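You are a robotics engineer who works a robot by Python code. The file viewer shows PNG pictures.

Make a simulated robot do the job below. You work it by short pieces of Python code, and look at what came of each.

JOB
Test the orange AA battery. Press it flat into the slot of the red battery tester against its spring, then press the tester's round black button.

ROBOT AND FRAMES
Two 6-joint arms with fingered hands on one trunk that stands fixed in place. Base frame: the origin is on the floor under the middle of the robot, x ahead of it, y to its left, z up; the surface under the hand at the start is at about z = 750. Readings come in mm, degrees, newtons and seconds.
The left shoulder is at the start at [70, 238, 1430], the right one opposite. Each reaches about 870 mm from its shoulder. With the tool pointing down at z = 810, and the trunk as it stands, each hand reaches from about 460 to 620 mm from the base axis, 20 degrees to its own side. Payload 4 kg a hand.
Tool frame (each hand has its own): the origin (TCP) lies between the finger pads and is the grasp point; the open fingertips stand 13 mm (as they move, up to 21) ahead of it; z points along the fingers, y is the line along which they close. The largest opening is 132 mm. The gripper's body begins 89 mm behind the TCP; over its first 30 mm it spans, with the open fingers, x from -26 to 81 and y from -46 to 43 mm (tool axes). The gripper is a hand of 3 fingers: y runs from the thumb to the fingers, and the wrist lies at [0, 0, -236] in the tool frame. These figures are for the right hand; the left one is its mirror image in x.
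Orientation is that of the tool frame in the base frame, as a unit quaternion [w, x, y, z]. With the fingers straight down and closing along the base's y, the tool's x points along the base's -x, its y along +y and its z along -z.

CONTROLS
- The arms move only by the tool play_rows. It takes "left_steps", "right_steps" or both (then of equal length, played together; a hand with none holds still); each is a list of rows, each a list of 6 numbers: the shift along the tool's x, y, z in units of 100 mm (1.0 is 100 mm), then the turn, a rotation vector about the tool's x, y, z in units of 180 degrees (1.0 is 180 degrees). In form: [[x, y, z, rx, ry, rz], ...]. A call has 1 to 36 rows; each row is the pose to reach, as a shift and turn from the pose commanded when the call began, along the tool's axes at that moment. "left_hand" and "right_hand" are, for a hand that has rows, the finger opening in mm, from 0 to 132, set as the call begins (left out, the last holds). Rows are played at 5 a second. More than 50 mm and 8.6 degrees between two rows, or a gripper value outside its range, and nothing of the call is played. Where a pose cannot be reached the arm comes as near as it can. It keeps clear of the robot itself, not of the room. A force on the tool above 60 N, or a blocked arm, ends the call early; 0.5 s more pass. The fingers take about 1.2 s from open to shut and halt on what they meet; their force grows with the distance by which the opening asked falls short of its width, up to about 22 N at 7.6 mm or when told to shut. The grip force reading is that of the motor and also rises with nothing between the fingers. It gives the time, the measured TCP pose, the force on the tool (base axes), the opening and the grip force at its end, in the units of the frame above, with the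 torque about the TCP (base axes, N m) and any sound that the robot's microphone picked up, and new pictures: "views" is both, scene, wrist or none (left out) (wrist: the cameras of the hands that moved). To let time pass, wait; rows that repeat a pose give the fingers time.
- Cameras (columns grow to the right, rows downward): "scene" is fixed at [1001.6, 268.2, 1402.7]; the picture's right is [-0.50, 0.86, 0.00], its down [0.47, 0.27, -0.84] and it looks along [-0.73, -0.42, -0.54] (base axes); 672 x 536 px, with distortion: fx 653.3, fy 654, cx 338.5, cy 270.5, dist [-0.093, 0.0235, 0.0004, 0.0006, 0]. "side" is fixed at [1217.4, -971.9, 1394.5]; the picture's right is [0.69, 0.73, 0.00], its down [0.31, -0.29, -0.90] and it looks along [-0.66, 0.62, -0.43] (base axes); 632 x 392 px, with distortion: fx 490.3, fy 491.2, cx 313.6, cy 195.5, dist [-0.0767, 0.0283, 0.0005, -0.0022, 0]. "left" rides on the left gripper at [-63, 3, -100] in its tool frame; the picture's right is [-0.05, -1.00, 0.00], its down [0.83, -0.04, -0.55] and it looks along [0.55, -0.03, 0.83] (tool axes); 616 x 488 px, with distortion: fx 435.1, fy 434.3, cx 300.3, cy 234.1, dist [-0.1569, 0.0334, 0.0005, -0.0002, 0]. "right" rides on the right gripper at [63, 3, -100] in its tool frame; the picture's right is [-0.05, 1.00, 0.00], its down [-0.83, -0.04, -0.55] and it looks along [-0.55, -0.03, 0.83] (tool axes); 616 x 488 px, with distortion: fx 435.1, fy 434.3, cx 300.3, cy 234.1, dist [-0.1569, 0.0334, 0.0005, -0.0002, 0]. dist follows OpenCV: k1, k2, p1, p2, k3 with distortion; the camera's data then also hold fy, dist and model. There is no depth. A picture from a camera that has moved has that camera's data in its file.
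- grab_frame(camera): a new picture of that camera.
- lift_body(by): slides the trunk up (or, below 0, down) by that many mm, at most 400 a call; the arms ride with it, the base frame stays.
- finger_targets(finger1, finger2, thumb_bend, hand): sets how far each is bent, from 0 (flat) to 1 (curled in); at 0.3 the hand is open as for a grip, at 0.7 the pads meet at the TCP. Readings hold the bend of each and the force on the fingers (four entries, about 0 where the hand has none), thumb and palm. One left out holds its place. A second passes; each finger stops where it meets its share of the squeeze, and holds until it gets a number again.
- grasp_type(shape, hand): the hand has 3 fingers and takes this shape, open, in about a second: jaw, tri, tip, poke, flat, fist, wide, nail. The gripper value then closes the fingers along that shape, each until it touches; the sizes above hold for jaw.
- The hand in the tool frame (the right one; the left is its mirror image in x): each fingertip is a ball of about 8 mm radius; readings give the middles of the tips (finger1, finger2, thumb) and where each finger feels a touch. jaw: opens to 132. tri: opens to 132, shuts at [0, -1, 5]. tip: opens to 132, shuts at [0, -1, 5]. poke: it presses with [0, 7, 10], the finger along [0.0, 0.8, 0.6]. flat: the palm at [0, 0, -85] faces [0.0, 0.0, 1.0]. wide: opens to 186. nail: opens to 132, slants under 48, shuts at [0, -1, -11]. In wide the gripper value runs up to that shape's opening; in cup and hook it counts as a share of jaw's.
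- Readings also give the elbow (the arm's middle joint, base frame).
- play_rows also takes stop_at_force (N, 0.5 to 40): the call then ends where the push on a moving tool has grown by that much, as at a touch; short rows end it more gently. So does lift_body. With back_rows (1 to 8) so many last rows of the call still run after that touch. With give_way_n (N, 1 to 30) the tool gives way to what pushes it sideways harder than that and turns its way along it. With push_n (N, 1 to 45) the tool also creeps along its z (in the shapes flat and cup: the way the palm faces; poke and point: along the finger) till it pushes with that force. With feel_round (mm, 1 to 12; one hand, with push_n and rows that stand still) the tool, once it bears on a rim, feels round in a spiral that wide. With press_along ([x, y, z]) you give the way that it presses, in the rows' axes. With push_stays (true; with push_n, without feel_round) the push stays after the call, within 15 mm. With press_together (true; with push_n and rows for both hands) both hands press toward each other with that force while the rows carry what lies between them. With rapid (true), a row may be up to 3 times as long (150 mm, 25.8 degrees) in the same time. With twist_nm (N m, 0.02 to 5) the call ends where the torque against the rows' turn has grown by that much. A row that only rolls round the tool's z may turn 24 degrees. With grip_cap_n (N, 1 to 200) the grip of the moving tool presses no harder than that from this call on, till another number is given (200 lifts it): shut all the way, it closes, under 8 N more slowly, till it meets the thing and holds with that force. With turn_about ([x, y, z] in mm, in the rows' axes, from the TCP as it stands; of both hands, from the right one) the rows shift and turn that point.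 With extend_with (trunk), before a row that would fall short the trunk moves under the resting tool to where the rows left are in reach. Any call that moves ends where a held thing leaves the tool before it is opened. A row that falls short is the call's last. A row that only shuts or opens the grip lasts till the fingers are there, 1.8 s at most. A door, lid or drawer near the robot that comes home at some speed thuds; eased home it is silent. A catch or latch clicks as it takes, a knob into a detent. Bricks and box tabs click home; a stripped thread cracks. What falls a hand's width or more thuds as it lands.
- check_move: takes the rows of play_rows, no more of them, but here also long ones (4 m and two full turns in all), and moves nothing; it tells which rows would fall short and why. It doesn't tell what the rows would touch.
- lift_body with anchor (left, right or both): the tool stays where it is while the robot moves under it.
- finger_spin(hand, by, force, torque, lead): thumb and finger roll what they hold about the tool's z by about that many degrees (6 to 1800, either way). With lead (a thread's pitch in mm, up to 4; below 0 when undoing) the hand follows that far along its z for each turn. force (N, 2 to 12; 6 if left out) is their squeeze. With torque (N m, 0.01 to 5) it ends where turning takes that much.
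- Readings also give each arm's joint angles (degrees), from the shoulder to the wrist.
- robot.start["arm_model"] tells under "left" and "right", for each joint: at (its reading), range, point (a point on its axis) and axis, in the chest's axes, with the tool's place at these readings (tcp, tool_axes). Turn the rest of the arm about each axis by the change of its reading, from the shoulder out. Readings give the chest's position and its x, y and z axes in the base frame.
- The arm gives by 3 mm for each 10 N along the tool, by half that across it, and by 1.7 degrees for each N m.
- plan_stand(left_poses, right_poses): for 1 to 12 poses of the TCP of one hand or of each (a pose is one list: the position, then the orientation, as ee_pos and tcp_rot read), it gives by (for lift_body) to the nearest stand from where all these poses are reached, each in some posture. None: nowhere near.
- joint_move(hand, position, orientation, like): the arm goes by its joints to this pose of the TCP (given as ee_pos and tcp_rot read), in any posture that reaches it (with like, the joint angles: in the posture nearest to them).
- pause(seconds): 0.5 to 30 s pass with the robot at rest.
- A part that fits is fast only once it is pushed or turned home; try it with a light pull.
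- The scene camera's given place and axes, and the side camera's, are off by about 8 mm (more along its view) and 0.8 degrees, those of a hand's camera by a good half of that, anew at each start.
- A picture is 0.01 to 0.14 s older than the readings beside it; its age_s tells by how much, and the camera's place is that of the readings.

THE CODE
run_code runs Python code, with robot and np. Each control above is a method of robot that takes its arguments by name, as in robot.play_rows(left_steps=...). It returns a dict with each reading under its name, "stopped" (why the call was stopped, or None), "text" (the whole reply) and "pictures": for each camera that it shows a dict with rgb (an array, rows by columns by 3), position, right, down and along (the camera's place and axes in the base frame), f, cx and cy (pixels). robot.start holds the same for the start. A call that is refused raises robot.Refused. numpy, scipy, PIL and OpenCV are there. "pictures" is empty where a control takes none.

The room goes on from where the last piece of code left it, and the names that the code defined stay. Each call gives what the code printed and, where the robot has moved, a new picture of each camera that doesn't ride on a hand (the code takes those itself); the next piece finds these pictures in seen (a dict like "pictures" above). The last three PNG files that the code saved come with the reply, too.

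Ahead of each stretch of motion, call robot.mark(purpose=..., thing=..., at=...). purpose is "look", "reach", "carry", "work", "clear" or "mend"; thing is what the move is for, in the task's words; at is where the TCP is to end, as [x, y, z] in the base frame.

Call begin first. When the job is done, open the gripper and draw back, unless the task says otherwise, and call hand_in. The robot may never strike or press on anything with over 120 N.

Request:
begin()

```text
The code runs in /workdir/runs/start0.
time_s: 0.0
left_ee_pos: [545.6, 237.3, 964.6]
left_tcp_rot: [-0.001, 0.0, 1.0, 0.001]
left_wrist_force: [0.7, -0.1, -0.3]
left_torque: [0.01, 0.02, 0.0]
left_grip_width: 131.9
left_gripper_force: 0.1
left_shape: jaw
left_bend: [0.3, 0.3, 0.3]
left_finger forces: [0.0, 0.1, 0.0, 0.0, 0.0, 0.1]
left_fingertips: [[-12.1, 74.2, 5.2], [11.9, 74.2, 4.5], [0.2, -74.4, 4.5]]
left_joint angles: [24.4, 0.0, 0.0, 80.6, 0.0, -104.9, 90.0]
left_elbow: [231.5, 237.6, 1149.1]
right_ee_pos: [388.9, -452.9, 966.8]
right_tcp_rot: [0.0, 0.0, 1.0, 0.0]
right_wrist_force: [-0.4, 0.3, -0.9]
right_torque: [-0.01, 0.0, 0.02]
right_grip_width: 131.5
right_gripper_force: 0.0
right_shape: jaw
right_bend: [0.3, 0.3, 0.3]
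right_finger forces: [0.1, 0.0, 0.0, 0.0, 0.0, 0.0]
right_fingertips: [[11.7, 74.1, 4.9], [-11.8, 74.6, 5.3], [-0.6, -74.9, 3.6]]
right_joint angles: [-7.9, 50.0, 0.0, 102.7, -130.6, 90.2, 99.7]
right_elbow: [70.9, -481.7, 1222.8]
trunk travel left (down, up): [-875.0, 65.0]
chest position: [2.8, -1.0, 1429.2]
chest axes: [[1.0, 0.0, -0.0022], [0.0, 1.0, 0.0009], [0.0022, -0.0009, 1.0]]
at 0 s; pictures: scene, side
```

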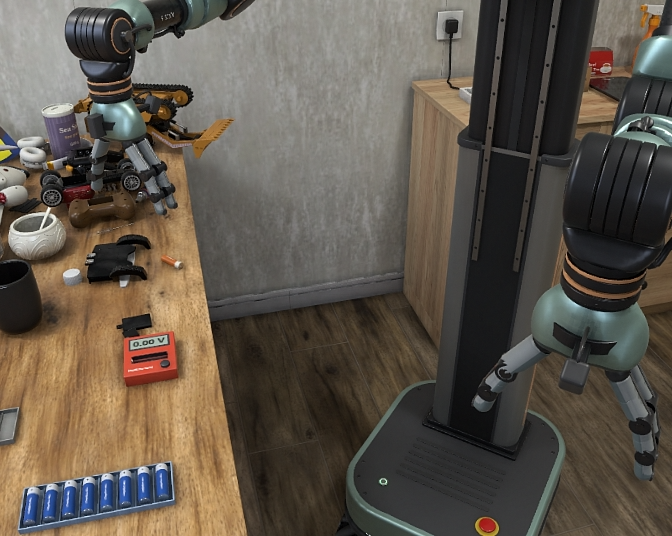

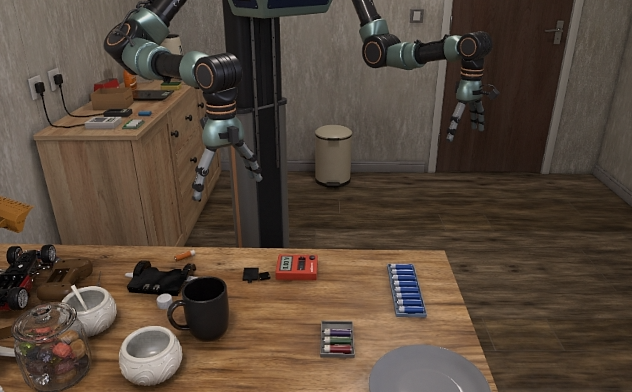

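```python
from PIL import Image
import cv2, json
print(robot.start.keys())
print(robot.start['arm_model'])
P={}
for c in ['scene','side','left','right']:
    r=robot.grab_frame(camera=c)
    print(r.keys())
    p=r['pictures'][c]; P[c]=p
    print(c,{k:v for k,v in p.items() if k!='rgb'})
def crop(p,box,s,name):
    im=Image.fromarray(p['rgb']).crop(box)
    im=im.resize((im.width*s,im.height*s),Image.BICUBIC); im.save(name)
crop(P['scene'],(90,220,230,400),6,'a.png')
Image.fromarray(P['right']['rgb']).resize((1232,976),Image.BICUBIC).save('b.png')
crop(P['side'],(140,230,360,370),5,'c.png')
```

```text
dict_keys(['stopped', 'text', 'time_s', 'left_ee_pos', 'left_tcp_rot', 'left_wrist_force', 'left_torque', 'left_grip_width', 'left_gripper_force', 'left_shape', 'left_bend', 'left_finger forces', 'left_fingertips', 'left_joint angles', 'left_elbow', 'right_ee_pos', 'right_tcp_rot', 'right_wrist_force', 'right_torque', 'right_grip_width', 'right_gripper_force', 'right_shape', 'right_bend', 'right_finger forces', 'right_fingertips', 'right_joint angles', 'right_elbow', 'trunk travel left (down, up)', 'chest position', 'chest axes', 'pictures', 'arm_model'])
{'left': {'at': [24.43, 0.0, 0.0, 80.58, 0.0, -104.94, 90.0], 'range': [[-66.0, 170.0], [-23.0, 147.0], [0.0, 0.0], [2.0, 144.0], [-164.0, 164.0], [-115.0, 115.0], [-172.0, 172.0]], 'point': [[66.9, 169.2, 0.4], [66.9, 239.0, 0.4], [106.9, 238.9, -87.1], [227.3, 238.7, -278.8], [332.6, 238.7, -281.3], [539.7, 238.8, -225.3], [539.8, 238.7, -280.3]], 'axis': [[0.0, -1.0, 0.0009], [0.9096, 0.0004, 0.4156], [0.0, 0.0, 0.0], [0.0, -1.0, 0.0009], [-0.9653, -0.0002, -0.261], [0.0, -1.0, 0.0008], [-0.0033, 0.0008, 1.0]], 'slides': [False, False, False, False, False, False, False], 'tcp': [540.5, 238.6, -461.6], 'tool_axes': [[-1.0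, 0.0, -0.0033], [0.0, 1.0, -0.0008], [0.0033, -0.0008, -1.0]]}, 'right': {'at': [-7.9, 50.03, 0.0, 102.68, -130.61, 90.24, 99.71], 'range': [[-66.0, 170.0], [-23.0, 147.0], [0.0, 0.0], [2.0, 144.0], [-164.0, 164.0], [-115.0, 115.0], [-172.0, 172.0]], 'point': [[66.9, -166.6, 0.7], [66.9, -236.4, 0.8], [58.6, -310.1, -60.3], [68.7, -482.2, -207.0], [172.2, -487.6, -225.7], [383.6, -451.5, -224.1], [383.8, -451.6, -279.1]], 'axis': [[0.0, -1.0, 0.0009], [-0.9908, 0.0001, 0.1353], [0.0, 0.0, 0.0], [0.1037, -0.6417, 0.7599], [0.9857, 0.1682, 0.0075], [-0.1682, 0.9858, -0.0013], [0.0035, -0.0007, -1.0]], 'slides': [False, False, False, False, False, False, False], 'tcp': [384.5, -451.7, -460.5], 'tool_axes': [[-1.0, 0.0005, -0.0035], [0.0005, 1.0, -0.0007], [0.0035, -0.0007, -1.0]]}}
dict_keys(['stopped', 'text', 'taken', 'pictures'])
scene {'position': array([1001.6,  268.2, 1402.7]), 'right': array([-0.5041,  0.8636,  0.    ]), 'down': array([ 0.4675,  0.2729, -0.8408]), 'along': array([-0.7261, -0.4239, -0.5413]), 'f': 653.3, 'cx': 338.5, 'cy': 270.5, 'fy': 654.0, 'dist': array([-0.093 ,  0.0235,  0.0004,  0.0006,  0.    ]), 'model': 'radial', 'age_s': 0.112}
dict_keys(['stopped', 'text', 'taken', 'pictures'])
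side {'position': array([1217.4, -971.9, 1394.5]), 'right': array([0.6868, 0.7268, 0.    ]), 'down': array([ 0.312 , -0.2948, -0.9032]), 'along': array([-0.6564,  0.6203, -0.4293]), 'f': 490.3, 'cx': 313.6, 'cy': 195.5, 'fy': 491.2, 'dist': array([-0.0767,  0.0283,  0.0005, -0.0022,  0.    ]), 'model': 'radial', 'age_s': 0.108}
dict_keys(['stopped', 'text', 'taken', 'pictures'])
left {'position': array([ 607.2,  240. , 1065.4]), 'right': array([ 5.320e-02, -9.985e-01, -2.000e-04]), 'down': array([-0.8302, -0.0443,  0.5557]), 'along': array([-0.555 , -0.0294, -0.8313]), 'f': 435.1, 'cx': 300.3, 'cy': 234.1, 'fy': 434.3, 'dist': array([-0.1569,  0.0334,  0.0005, -0.0002,  0.    ]), 'model': 'radial', 'age_s': 0.042}
dict_keys(['stopped', 'text', 'taken', 'pictures'])
right {'position': array([ 325. , -451.4, 1066.4]), 'right': array([5.200e-02, 9.986e-01, 5.000e-04]), 'down': array([ 0.8316, -0.0436,  0.5536]), 'along': array([ 0.5528, -0.0284, -0.8328]), 'f': 435.1, 'cx': 300.3, 'cy': 234.1, 'fy': 434.3, 'dist': array([-0.1569,  0.0334,  0.0005, -0.0002,  0.    ]), 'model': 'radial', 'age_s': 0.035}
at 0 s; pictures: a.png, b.png, c.png
```

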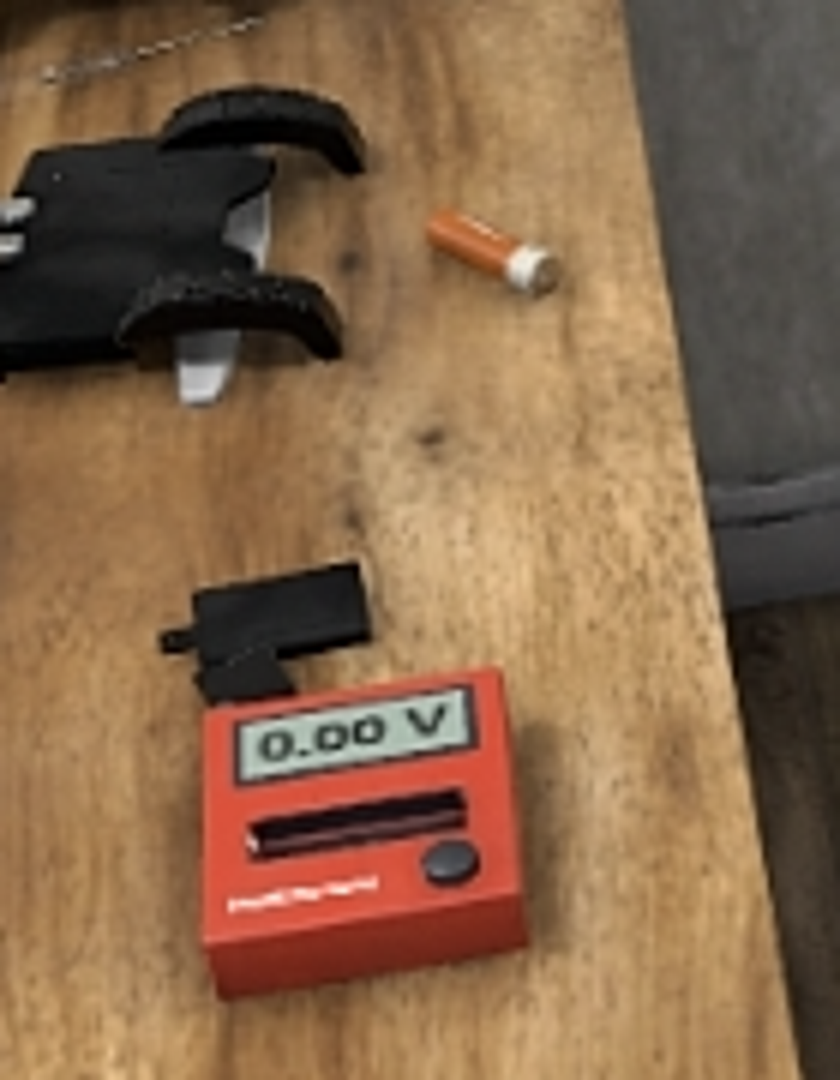

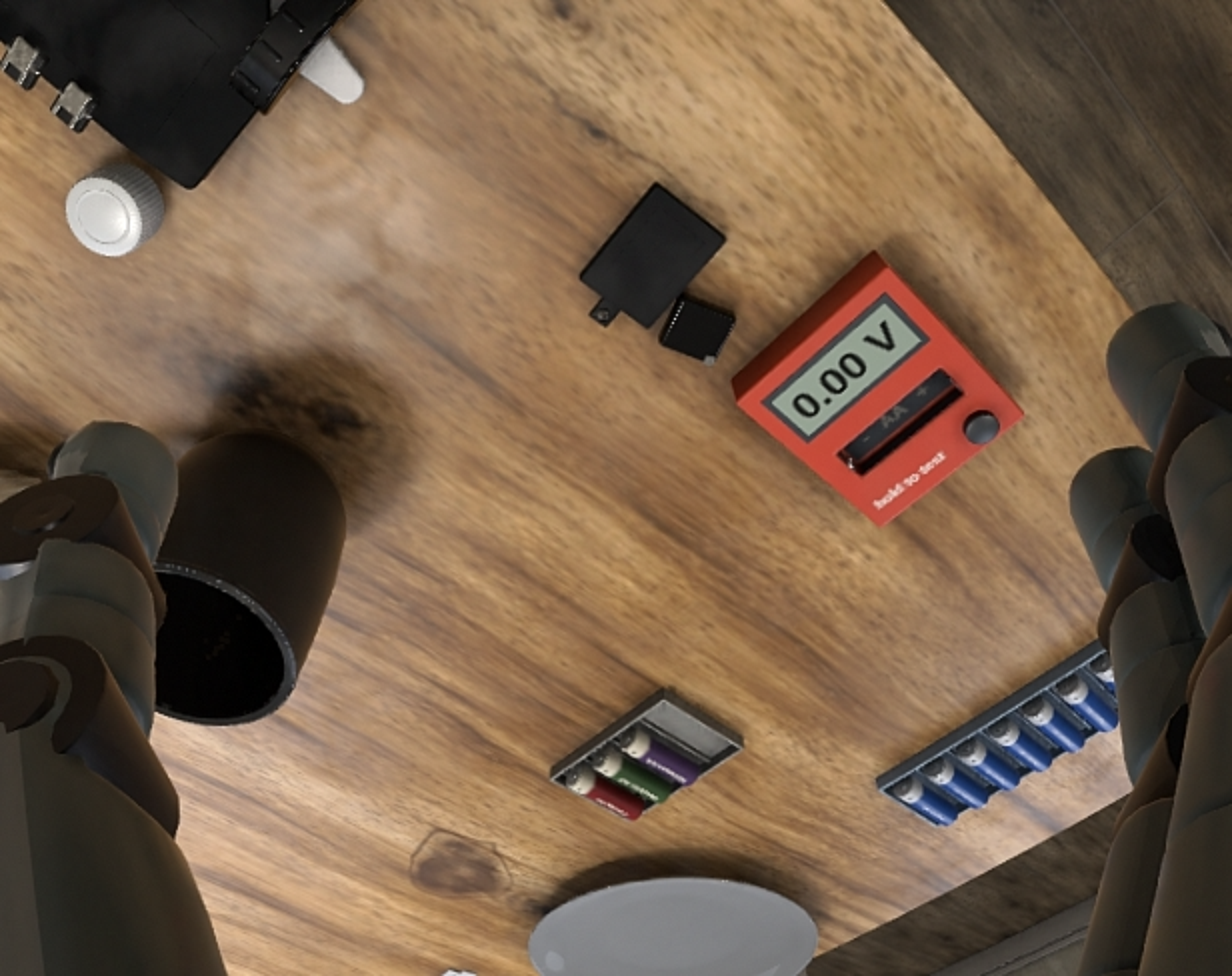

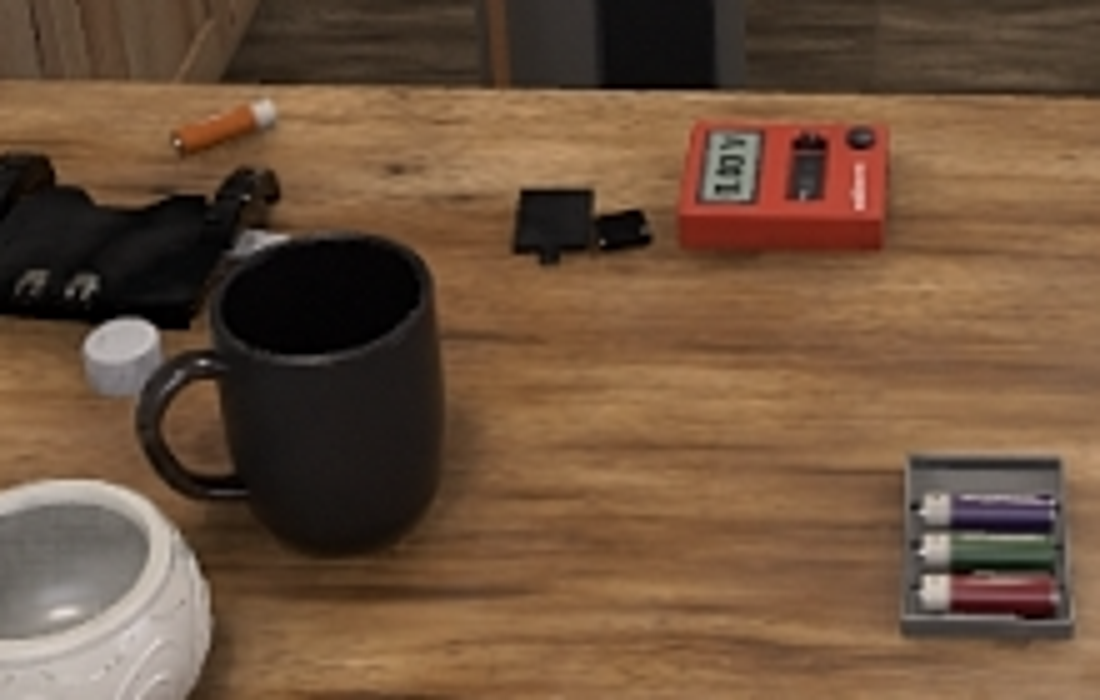

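```python
from scipy.spatial.transform import Rotation as R
def K(p): return np.array([[p['f'],0,p['cx']],[0,p.get('fy',p['f']),p['cy']],[0,0,1.]])
def axes(p):
    A=np.array([p['right'],p['down'],p['along']],float)
    U,S,Vt=np.linalg.svd(A); return U@Vt
def ray(p,u,v):
    n=cv2.undistortPointsIter(np.array([[[u,v]]],float),K(p),np.array(p['dist'],float),None,None,(3,100,1e-9))[0,0]
    d=axes(p).T@np.array([n[0],n[1],1.]); return np.array(p['position'],float),d/np.linalg.norm(d)
def onz(p,u,v,z):
    o,d=ray(p,u,v); return o+d*(z-o[2])/d[2]
def proj(p,X):
    X=np.atleast_2d(np.array(X,float)); c=(X-p['position'])@axes(p).T
    uv,_=cv2.projectPoints(c,np.zeros(3),np.zeros(3),K(p),np.array(p['dist'],float)); return uv[:,0]
def tri(*obs):
    A=np.zeros((3,3));b=np.zeros(3);rs=[]
    for p,u,v in obs:
        o,d=ray(p,u,v); M=np.eye(3)-np.outer(d,d); A+=M;b+=M@o; rs.append((o,M))
    X=np.linalg.solve(A,b); return X,[round(float(np.linalg.norm(M@(X-o))),1) for o,M in rs]
def avg(c,n=6):
    ps=[robot.grab_frame(camera=c)['pictures'][c] for i in range(n)]
    p=dict(ps[-1]); p['rgb']=np.mean([q['rgb'].astype(float) for q in ps],0).round().astype(np.uint8); return p
from PIL import ImageDraw
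def zoom(p,box,s,name,gamma=1.0,pts=None,grid=10):
    a=p['rgb'].astype(float)/255; a=(a**gamma*255).astype(np.uint8)
    im=Image.fromarray(a).crop(box); im=im.resize((im.width*s,im.height*s),Image.LANCZOS)
    d=ImageDraw.Draw(im)
    if grid:
        for x in range((box[0]//grid+1)*grid,box[2],grid):
            X=(x-box[0]+.5)*s; d.line([X,0,X,8],fill=(0,255,255)); d.text((X+2,8),str(x),fill=(0,255,255))
        for y in range((box[1]//grid+1)*grid,box[3],grid):
            Y=(y-box[1]+.5)*s; d.line([0,Y,8,Y],fill=(0,255,255)); d.text((10,Y-5),str(y),fill=(0,255,255))
    if pts is not None:
        for u,v in pts:
            X=(u-box[0]+.5)*s;Y=(v-box[1]+.5)*s; d.line([X-5,Y,X+5,Y],fill=(0,255,0)); d.line([X,Y-5,X,Y+5],fill=(0,255,0))
    im.save(name)
P={c:avg(c) for c in ['scene','side','right']}
zoom(P['right'],(360,115,520,275),7,'a.png',0.6)
zoom(P['scene'],(110,320,190,395),12,'b.png',0.7)
zoom(P['side'],(265,245,330,290),16,'c.png',0.7)
```

```text
at 0 s; pictures: a.png, b.png, c.png
```

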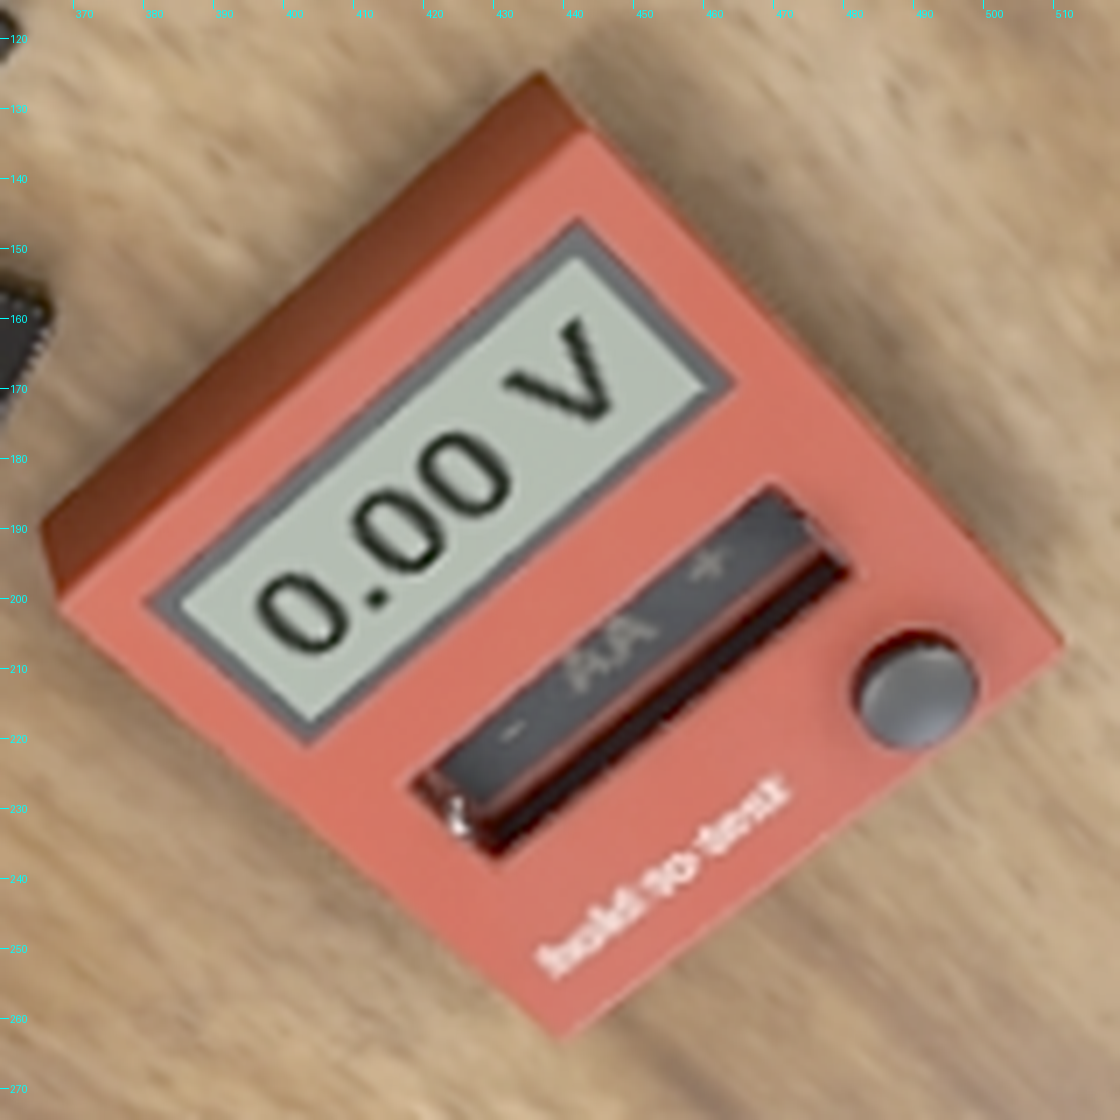

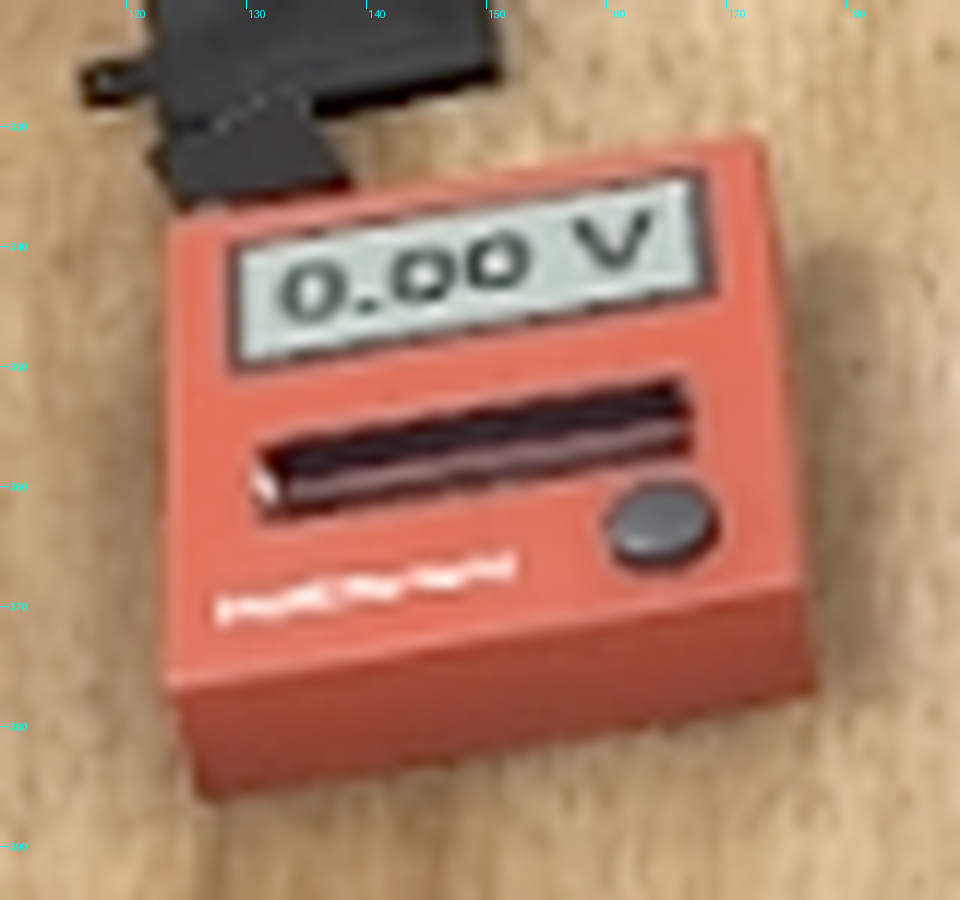

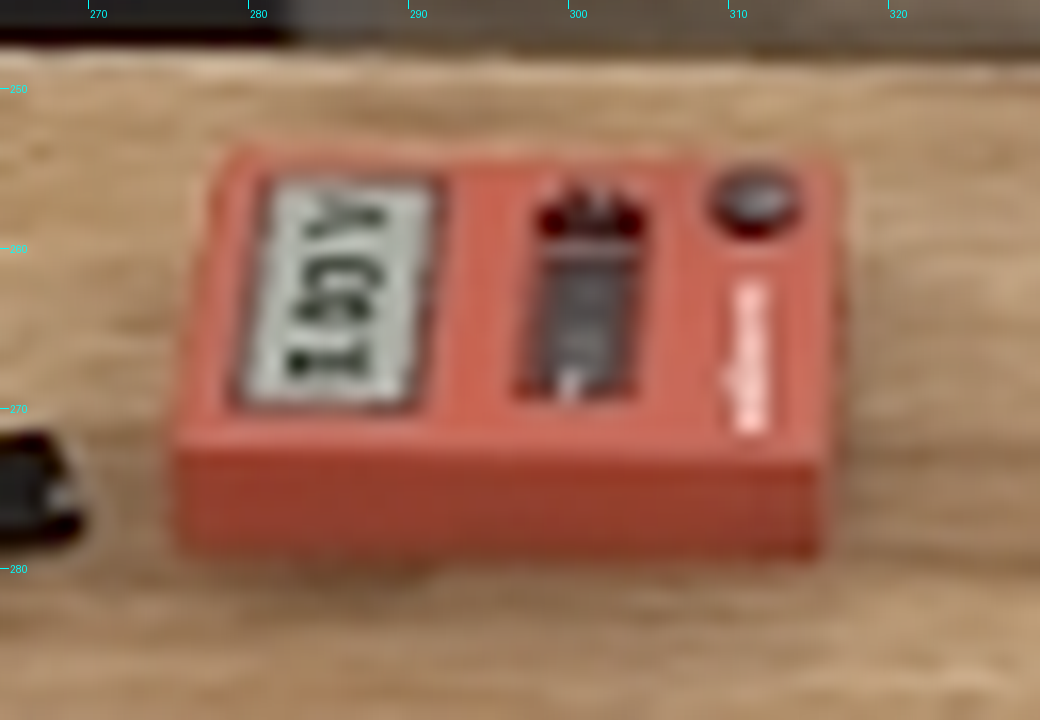

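```python
def Z(box,s): return lambda X,Y:(box[0]+X/s-.5,box[1]+Y/s-.5)
zr=Z((360,115),7); zs=Z((110,320),12); zd=Z((265,245),16)
feat={
'c_disp_plus':(zr(590,130),zs(762,133),zd(228,145)),
'c_disp_minus':(zr(57,606),zs(168,220),zd(170,445)),
'c_btn_minus':(zr(562,1042),zs(165,688),zd(830,460)),
'c_btn_plus':(zr(1063,648),zs(803,583),zd(845,155)),
'btn':(zr(918,697),zs(660,518),zd(755,195)),
'disp_pp':(zr(578,217),zs(706,168),zd(260,172)),
'disp_pm':(zr(143,602),zs(226,242),zd(226,412)),
'disp_bm':(zr(307,746),zs(230,378),zd(420,416)),
'disp_bp':(zr(738,383),zs(718,297),zd(450,176)),
'slot_dm':(zr(408,783),zs(252,447),zd(515,398)),
'slot_bm':(zr(497,862),zs(256,525),zd(635,400)),
'slot_bp':(zr(853,572),zs(695,452),zd(650,200)),
'slot_dp':(zr(772,483),zs(688,375),zd(535,198)),
}
np.set_printoptions(precision=1,suppress=True)
for k,(a,b,c) in feat.items():
    X,e=tri((P['right'],*a),(P['scene'],*b),(P['side'],*c))
    X2,e2=tri((P['right'],*a),(P['scene'],*b))
    print(k,X,e,X2,e2, onz(P['right'],*a,772))
zoom(P['scene'],(150,245,200,280),20,'a.png',0.8)
zoom(P['side'],(165,240,205,270),24,'b.png',0.8)
```

```text
c_disp_plus [ 440.6 -355.1  774.6] [3.1, 3.4, 3.2] [ 438.7 -356.7  775.9] [2.5, 2.5] [ 438.4 -353.7  772. ]
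c_disp_minus [ 494.1 -409.3  773.9] [3.0, 3.7, 2.9] [ 492.3 -410.   775.8] [2.7, 2.7] [ 492.3 -407.6  772. ]
c_btn_minus [ 558.9 -344.2  773.5] [2.8, 3.8, 3.2] [ 556.6 -345.2  775.4] [2.5, 2.5] [ 557.2 -342.4  772. ]
c_btn_plus [ 504.9 -290.7  774.4] [3.0, 3.4, 3.3] [ 502.6 -292.6  775.5] [2.2, 2.2] [ 503.  -289.2  772. ]
btn [ 507.8 -310.4  778.2] [3.0, 3.5, 2.9] [ 505.9 -311.4  779.9] [2.5, 2.5] [ 508.9 -305.9  772. ]
disp_pp [ 449.9 -356.1  774.8] [3.2, 3.5, 2.8] [ 448.3 -357.2  776.4] [2.8, 2.8] [ 448.  -353.9  772. ]
disp_pm [ 493.8 -399.3  774.4] [2.8, 3.5, 3.0] [ 491.9 -400.3  776. ] [2.4, 2.4] [ 492.3 -398.   772. ]
disp_bm [ 513.2 -379.6  774.2] [2.4, 3.2, 2.7] [ 511.4 -380.4  775.9] [2.1, 2.1] [ 512.2 -378.   772. ]
disp_bp [ 469.5 -336.3  774.9] [3.2, 3.6, 3.1] [ 467.6 -337.5  776.7] [2.7, 2.7] [ 467.9 -333.8  772. ]
slot_dm [ 519.9 -367.5  774. ] [3.2, 3.4, 2.2] [ 518.4 -368.5  774.9] [3.0, 3.0] [ 517.9 -365.7  772. ]
slot_bm [ 531.3 -355.7  774.3] [3.1, 3.6, 2.7] [ 529.4 -356.8  775.6] [2.8, 2.8] [ 529.6 -353.8  772. ]
slot_bp [ 493.6 -318.7  774.3] [2.9, 3.5, 3.3] [ 491.4 -320.1  776. ] [2.3, 2.3] [ 491.9 -316.7  772. ]
slot_dp [ 482.  -330.3  774. ] [3.0, 3.3, 2.7] [ 480.3 -331.3  775.6] [2.6, 2.6] [ 480.3 -328.1  772. ]
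at 0 s; pictures: a.png, b.png
```

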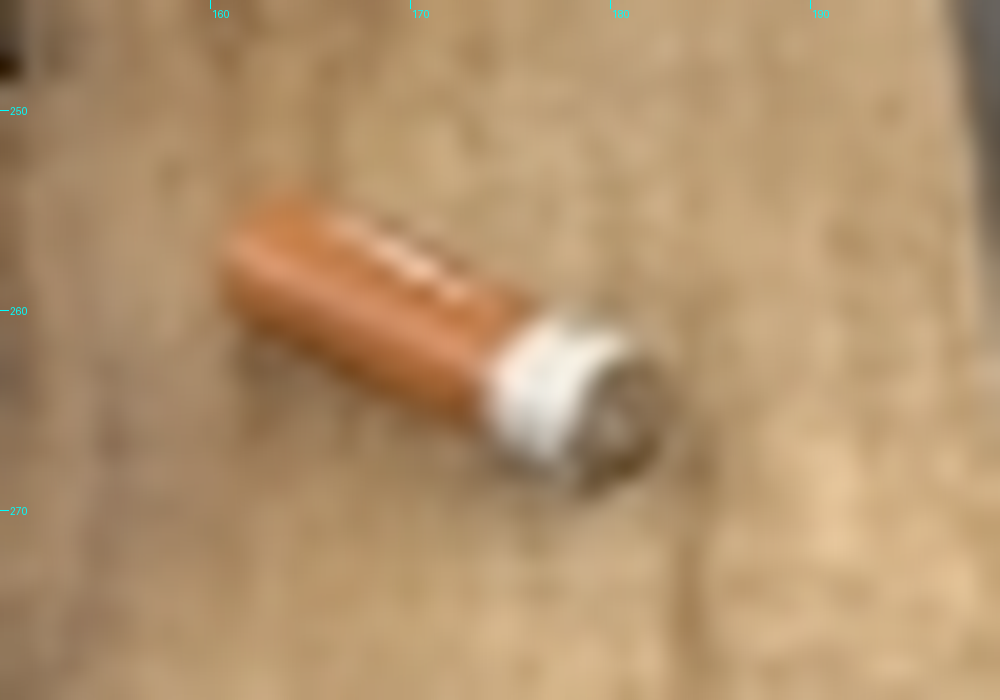

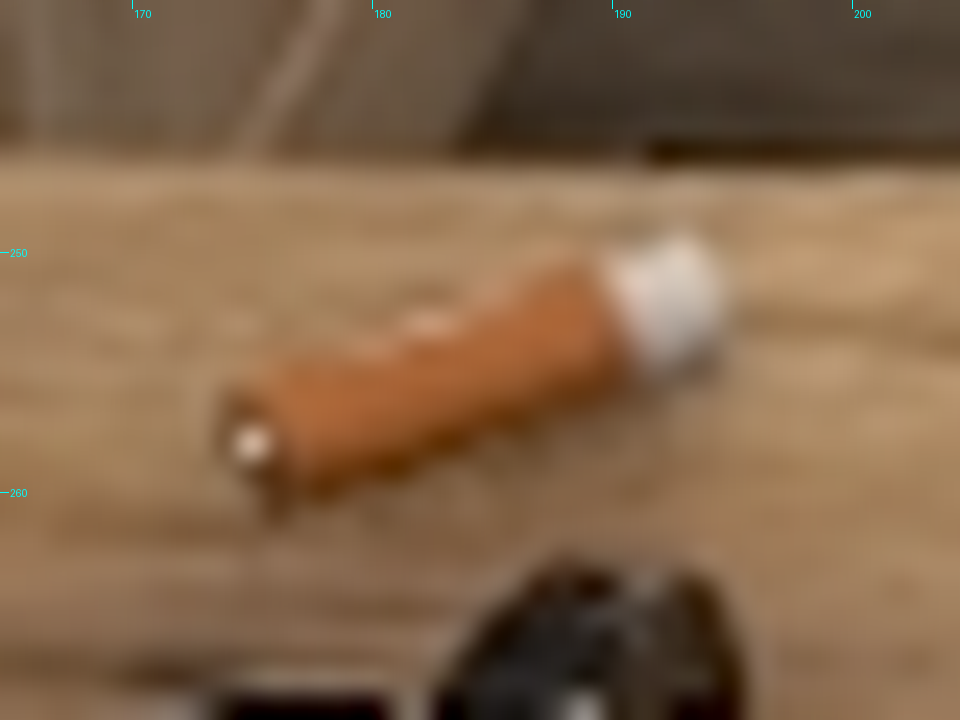

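```python
zs=Z((150,245),20); zd=Z((165,240),24)
for k,a,b in [('plus',zs(615,425),zd(700,295)),('minus',zs(270,255),zd(255,445))]:
    print(k,tri((P['scene'],*a),(P['side'],*b)), onz(P['scene'],*a,757), onz(P['side'],*b,757))
# offsets between cameras at tester
for k in ['c_disp_plus','c_btn_minus']:
    a,b,c=feat[k]; print(k,onz(P['right'],*a,774),onz(P['scene'],*b,774),onz(P['side'],*c,774))
# bottom corners of tester
zr=Z((360,115),7); zs=Z((110,320),12); zd=Z((265,245),16)
print('bottom disp_minus',tri((P['right'],*zr(40,527)),(P['side'],*zd(175,555))))
print('bottom btn_minus',tri((P['scene'],*zs(198,803)),(P['side'],*zd(822,562))))
# orthophoto
def ortho(p,x0,x1,y0,y1,z,s=3):
    xs=np.arange(x1,x0,-1/s); ys=np.arange(y1,y0,-1/s)
    XX,YY=np.meshgrid(xs,ys,indexing='ij')
    uv=proj(p,np.c_[XX.ravel(),YY.ravel(),np.full(XX.size,z)]).reshape(*XX.shape,2).astype(np.float32)
    return cv2.remap(p['rgb'],uv[...,0],uv[...,1],cv2.INTER_CUBIC)
Image.fromarray(np.hstack([ortho(P[c],230,650,-650,-230,755,1.5) for c in ['scene','side','right']])).save('a.png')
```

```text
plus (array([ 281. , -488.7,  764.3]), [2.1, 2.1]) [ 269.6 -499.6  757. ] [ 273.9 -484.1  757. ]
minus (array([ 275.8, -536.2,  764.9]), [2.3, 2.3]) [ 263.3 -548.8  757. ] [ 268.  -531.7  757. ]
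c_disp_plus [ 437.6 -354.3  774. ] [ 438.7 -360.4  774. ] [ 443.9 -354.2  774. ]
c_btn_minus [ 555.6 -343.1  774. ] [ 556.8 -348.9  774. ] [ 563.8 -345.7  774. ]
bottom disp_minus (array([ 493.6, -406.5,  751.4]), [0.4, 0.4])
bottom btn_minus (array([ 560.1, -345.4,  757. ]), [2.1, 2.1])
at 0 s; pictures: a.png
```

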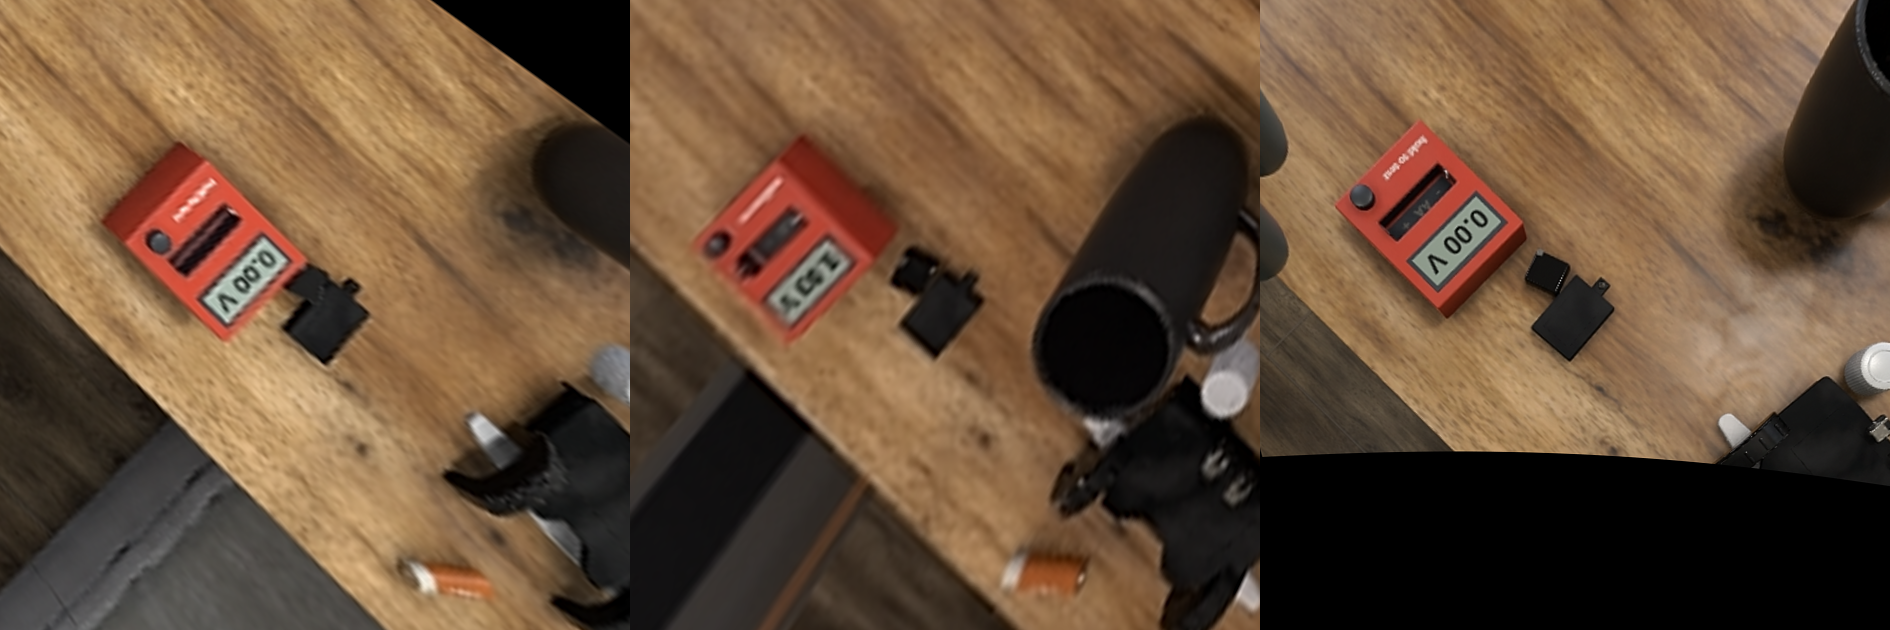

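```python
zoom(P['scene'],(80,215,200,300),9,'a.png',0.6)
zoom(P['side'],(115,240,215,305),11,'b.png',0.6)
def Rdown(h):  # tool x heading h (deg), z down
    h=np.radians(h); x=np.array([np.cos(h),np.sin(h),0]); z=np.array([0,0,-1.]); return np.c_[x,np.cross(z,x),z]
def q2R(q): return R.from_quat([q[1],q[2],q[3],q[0]]).as_matrix()
def R2q(M): q=R.from_matrix(M).as_quat(); return [q[3],q[0],q[1],q[2]]
cmd={'p':np.array(robot.start['right_ee_pos'],float),'R':q2R(robot.start['right_tcp_rot'])}
def row(p,M,c=None):
    c=c or cmd
    return list(c['R'].T@(np.array(p,float)-c['p'])/100)+list(R.from_matrix(c['R'].T@M).as_rotvec()/np.pi)
for h0,h1 in [(83,135),(263,315)]:
    hs=[(180+h0)/2,h0,h0,h0,h1,h1]
    ps=[(330,-480,910),(274,-510,850),(274,-510,762),(274,-510,850),(505,-341,850),(505,-341,780)]
    r=robot.check_move(right_steps=[row(p,Rdown(h)) for p,h in zip(ps,hs)])
    print(h0,r['text'])
```

```text
83 right hand would fall short: row 2, 3, 4, 5, 6 (row 2: joint 6 at its end (1 is at the shoulder); short by 33.0 mm and 19.0 degrees; another posture of the arm reaches the last pose; with extend_with the robot looks for a place from which the rows are in reach)
right fingertips at the last pose, as now bent (base frame): [[548.0, -280.0, 775.0], [564.0, -297.0, 775.0], [451.0, -394.0, 776.0]]
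263 right hand would fall short: row 5, 6 (row 5: joint 4 at its end (1 is at the shoulder); short by 23.0 mm and 4.0 degrees; another posture of the arm reaches the last pose; with extend_with the robot looks for a place from which the rows are in reach)
right fingertips at the last pose, as now bent (base frame): [[460.0, -402.0, 775.0], [443.0, -385.0, 775.0], [557.0, -288.0, 776.0]]
at 0 s; pictures: scene, side, a.png, b.png
```

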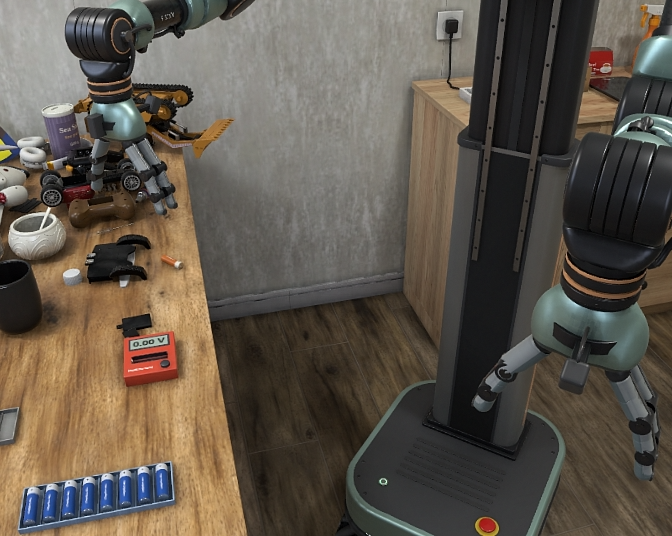

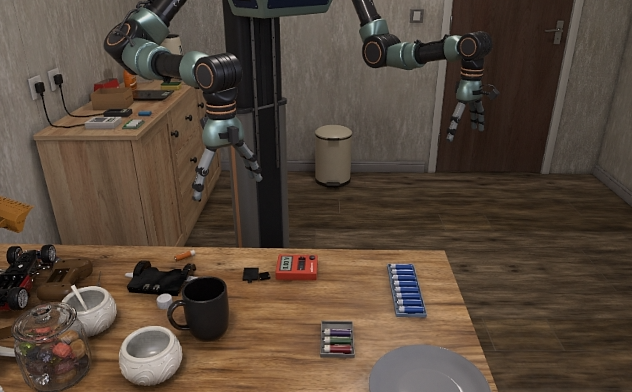

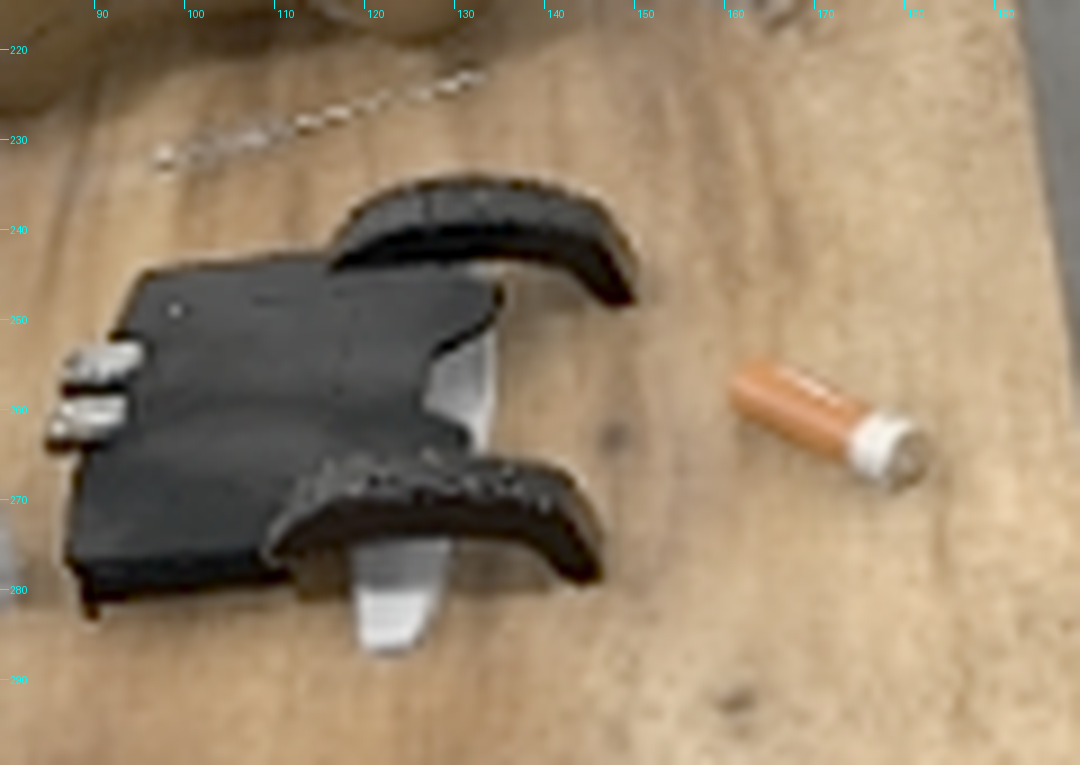

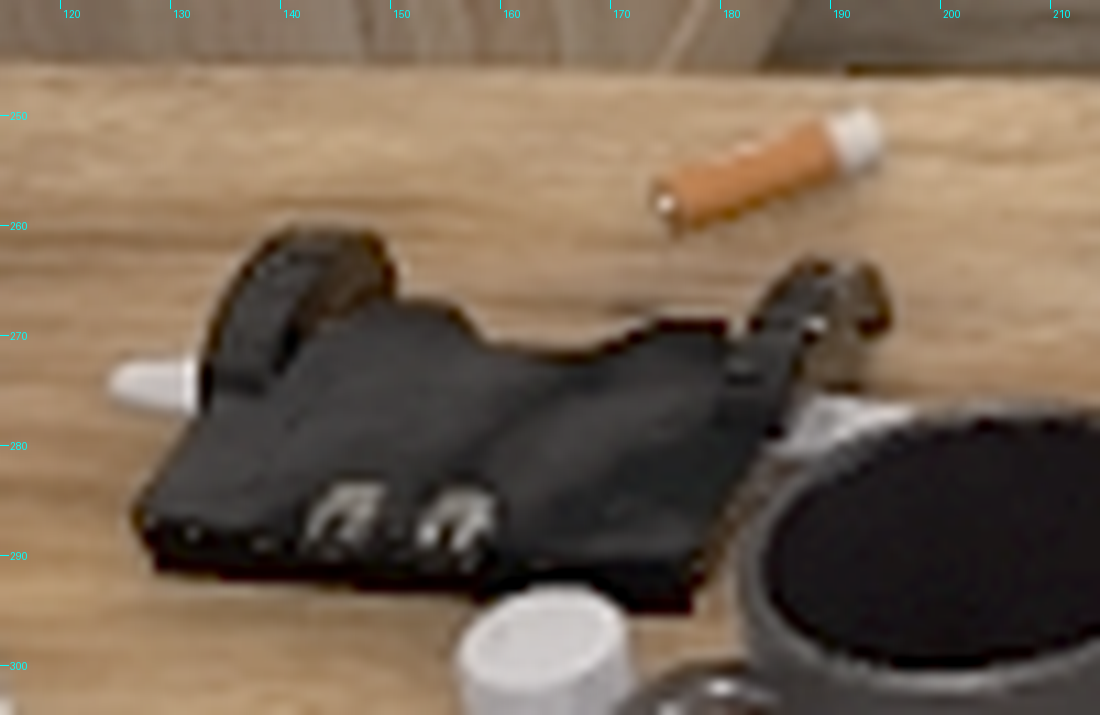

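```python
zs=Z((80,215),9); zd=Z((115,240),11)
print('toy tip1',tri((P['scene'],*zs(590,575)),(P['side'],*zd(880,325))))
print('toy top1',tri((P['scene'],*zs(520,468)),(P['side'],*zd(830,272))))
print('toy tip2',tri((P['scene'],*zs(625,300)),(P['side'],*zd(385,290))))
from scipy.optimize import least_squares
am=robot.start['arm_model']['right']
chest=np.array(robot.start['chest position']); CA=np.array(robot.start['chest axes']).T
def fk(q,dz=0):
    p=np.array(am['tcp'],float); M=np.array(am['tool_axes'],float).T; el=np.array(am['point'][3],float)
    for i in range(6,-1,-1):
        ax=np.array(am['axis'][i],float)
        if np.linalg.norm(ax)<.5: continue
        Rr=R.from_rotvec(ax/np.linalg.norm(ax)*np.radians(q[i]-am['at'][i])).as_matrix(); o=np.array(am['point'][i])
        p=o+Rr@(p-o); M=Rr@M
        if i<3: el=o+Rr@(el-o)
    return chest+[0,0,dz]+CA@p, CA@M, chest+[0,0,dz]+CA@el
idx=[0,1,3,4,5,6]
def ik(p,M,q0,dz=0):
    def f(x):
        q=np.zeros(7);q[idx]=x; pp,MM,_=fk(q,dz)
        return np.r_[pp-p,200*R.from_matrix(MM@M.T).as_rotvec()]
    s=least_squares(f,np.array(q0)[idx]); q=np.zeros(7);q[idx]=s.x; return q,np.linalg.norm(s.fun)
print(fk(am['at'])[0])
for dz in [0,-60,-120,-180,-240]:
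  for h0,h1 in [(263,315),(83,135)]:
    print('dz',dz,h0)
    hs=[180,(180+h0)/2,h0,h0,h0,h1,h1,h1]
    ps=[(389,-453,967+dz/2),(330,-480,910),(274,-510,850),(274,-510,762),(274,-510,830),(505,-341,830),(505,-341,780),(506,-310,785)]
    q=np.array(am['at'])
    for p,h in zip(ps,hs):
        q,e=ik(np.array(p,float),Rdown(h),q,dz); 
        if p[2] in (762,780,830): print('   ',p,h,q,round(e,1),fk(q,dz)[2])
```

```text
toy tip1 (array([ 339. , -522.1,  758.4]), [2.2, 2.2])
toy top1 (array([ 342.1, -534. ,  779.9]), [3.7, 3.7])
toy tip2 (array([ 255.8, -593. ,  758.4]), [2.0, 2.0])
[ 386.3 -452.3  967.4]
dz 0 263
    (274, -510, 762) 263 [ -16.9   37.7    0.    72.  -137.2   59.3   -5.7] 0.0 [  24.7 -433.2 1178.2]
    (274, -510, 830) 263 [ -26.4   49.3    0.    88.3 -130.1   62.5    5.5] 0.0 [   3.7 -480.3 1229. ]
    (505, -341, 830) 315 [  19.    12.1    0.    61.8 -168.5   81.3  -50.7] 0.0 [ 199.8 -304.4 1142.9]
    (505, -341, 780) 315 [  23.4   10.6    0.    45.8 -169.6   69.9  -52.9] 0.0 [ 222.4 -296.5 1152.5]
dz 0 83
    (274, -510, 762) 83 [ -16.9   37.6    0.    72.1 -137.2   59.3  174.4] 0.0 [  24.6 -433.2 1178.2]
    (274, -510, 830) 83 [ -26.4   49.3    0.    88.3 -130.1   62.5  185.6] 0.0 [   3.6 -480.2 1229. ]
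    (505, -341, 830) 135 [  18.9   12.1    0.    61.9 -168.5   81.3  129.3] 0.0 [ 199.6 -304.4 1142.9]
    (505, -341, 780) 135 [  23.4   10.6    0.    45.8 -169.6   69.9  127.1] 0.0 [ 222.2 -296.5 1152.4]
dz -60 263
    (274, -510, 762) 263 [ -25.2   47.6    0.    86.6 -131.1   62.5    4.2] 0.0 [   4.7 -474.2 1161.5]
    (274, -510, 830) 263 [ -37.1   66.5    0.    99.6 -119.5   57.2   17.5] 0.0 [  16.5 -531.4 1249.8]
    (505, -341, 830) 315 [  17.1   13.9    0.    75.1 -166.7   92.6  -48.5] 0.0 [ 189.7 -314.6 1081.1]
    (505, -341, 780) 315 [  18.4   12.4    0.    64.4 -168.2   83.3  -50.4] 0.0 [ 197.1 -306.  1082.1]
dz -60 83
    (274, -510, 762) 83 [ -25.2   47.6    0.    86.6 -131.1   62.5  184.2] 0.0 [   4.7 -474.1 1161.5]
    (274, -510, 830) 83 [ -37.1   66.5    0.    99.7 -119.5   57.2  197.5] 0.0 [  16.5 -531.4 1249.8]
    (505, -341, 830) 135 [  17.1   13.9    0.    75.2 -166.7   92.6  131.5] 0.0 [ 189.5 -314.6 1081. ]
    (505, -341, 780) 135 [  18.4   12.4    0.    64.4 -168.2   83.3  129.7] 0.0 [ 196.9 -306.  1082.1]
dz -120 263
    (274, -510, 762) 263 [ -35.2   63.4    0.    98.2 -121.3   58.8   15.6] 0.0 [  11.5 -524.  1175.2]
    (274, -510, 830) 263 [ -48.1   90.     0.   105.3 -105.7   47.7   28.7] 19.5 [  89.7 -557.9 1287.3]
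    (505, -341, 830) 315 [ -76.   164.1    0.    85.  -191.8  -18.9  130.8] 0.0 [ 376.  -325.3 1355.3]
    (505, -341, 780) 315 [ -84.9  165.7    0.    77.  -184.   -18.   124.6] 0.0 [ 381.8 -316.4 1307.2]
dz -120 83
    (274, -510, 762) 83 [ -35.2   63.4    0.    98.3 -121.3   58.8  195.7] 0.0 [  11.4 -524.  1175.2]
    (274, -510, 830) 83 [ -48.1   90.     0.   105.3 -105.7   47.7  208.8] 19.5 [  89.7 -557.9 1287.3]
    (505, -341, 830) 135 [-75.9 164.1   0.   85.  -11.9  18.9 130.8] 0.0 [ 376.  -325.3 1355.4]
    (505, -341, 780) 135 [-84.9 165.7   0.   77.   -4.1  17.9 124.7] 0.0 [ 381.8 -316.3 1307.3]
dz -180 263
    (274, -510, 762) 263 [ -49.4   90.     0.   105.  -106.3   45.5   29. ] 15.0 [  89.2 -557.9 1226.9]
    (274, -510, 830) 263 [ -37.4   90.     0.   107.3 -101.5   64.6   27.8] 48.3 [  93.5 -557.9 1231.4]
    (505, -341, 830) 315 [-65.7 162.1   0.   92.4 -19.6  22.1 -43.1] 0.0 [ 360.  -335.8 1348. ]
    (505, -341, 780) 315 [-74.2 163.8   0.   86.4 -13.3  19.3 -48.1] 0.0 [ 374.  -327.1 1304.5]
dz -180 83
    (274, -510, 762) 83 [ -49.4   90.     0.   105.  -106.3   45.5  209. ] 15.0 [  89.2 -557.9 1226.9]
    (274, -510, 830) 83 [ -37.4   90.     0.   107.3 -101.6   64.6  207.8] 48.3 [  93.5 -557.9 1231.4]
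    (505, -341, 830) 135 [  20.    17.9    0.    92.4 -161.8  112.3  135.8] 0.0 [ 202.1 -335.8  973.3]
    (505, -341, 780) 135 [  17.8   16.2    0.    86.4 -164.   104.4  134. ] 0.0 [ 192.4 -327.1  965.9]
dz -240 263
    (274, -510, 762) 263 [ -38.9   90.     0.   107.  -102.1   62.4   27.8] 45.0 [  93.  -557.9 1170.8]
    (274, -510, 830) 263 [-26.5  90.    0.  109.  -97.6  80.   27.5] 69.0 [  96.5 -557.9 1176.3]
    (505, -341, 830) 315 [  24.2   19.6    0.    97.5 -159.   121.3  -42.1] 0.0 [ 220.8 -344.9  926.6]
    (505, -341, 780) 315 [  20.6   18.2    0.    93.4 -161.4  113.8  -43.9] 0.0 [ 204.8 -337.4  915.2]
dz -240 83
    (274, -510, 762) 83 [ -38.9   90.     0.   107.1 -102.1   62.4  207.9] 45.0 [  93.  -557.9 1170.8]
    (274, -510, 830) 83 [-26.5  90.    0.  109.  -97.7  80.  207.6] 69.0 [  96.5 -557.9 1176.3]
    (505, -341, 830) 135 [-55.8 160.4   0.   97.6 -24.4  27.2 140.6] 0.0 [ 336.2 -344.9 1334.6]
    (505, -341, 780) 135 [-64.  161.8   0.   93.4 -20.7  22.8 137.7] 0.0 [ 356.5 -337.4 1296.3]
at 0 s; pictures: none, as the robot has not moved
```

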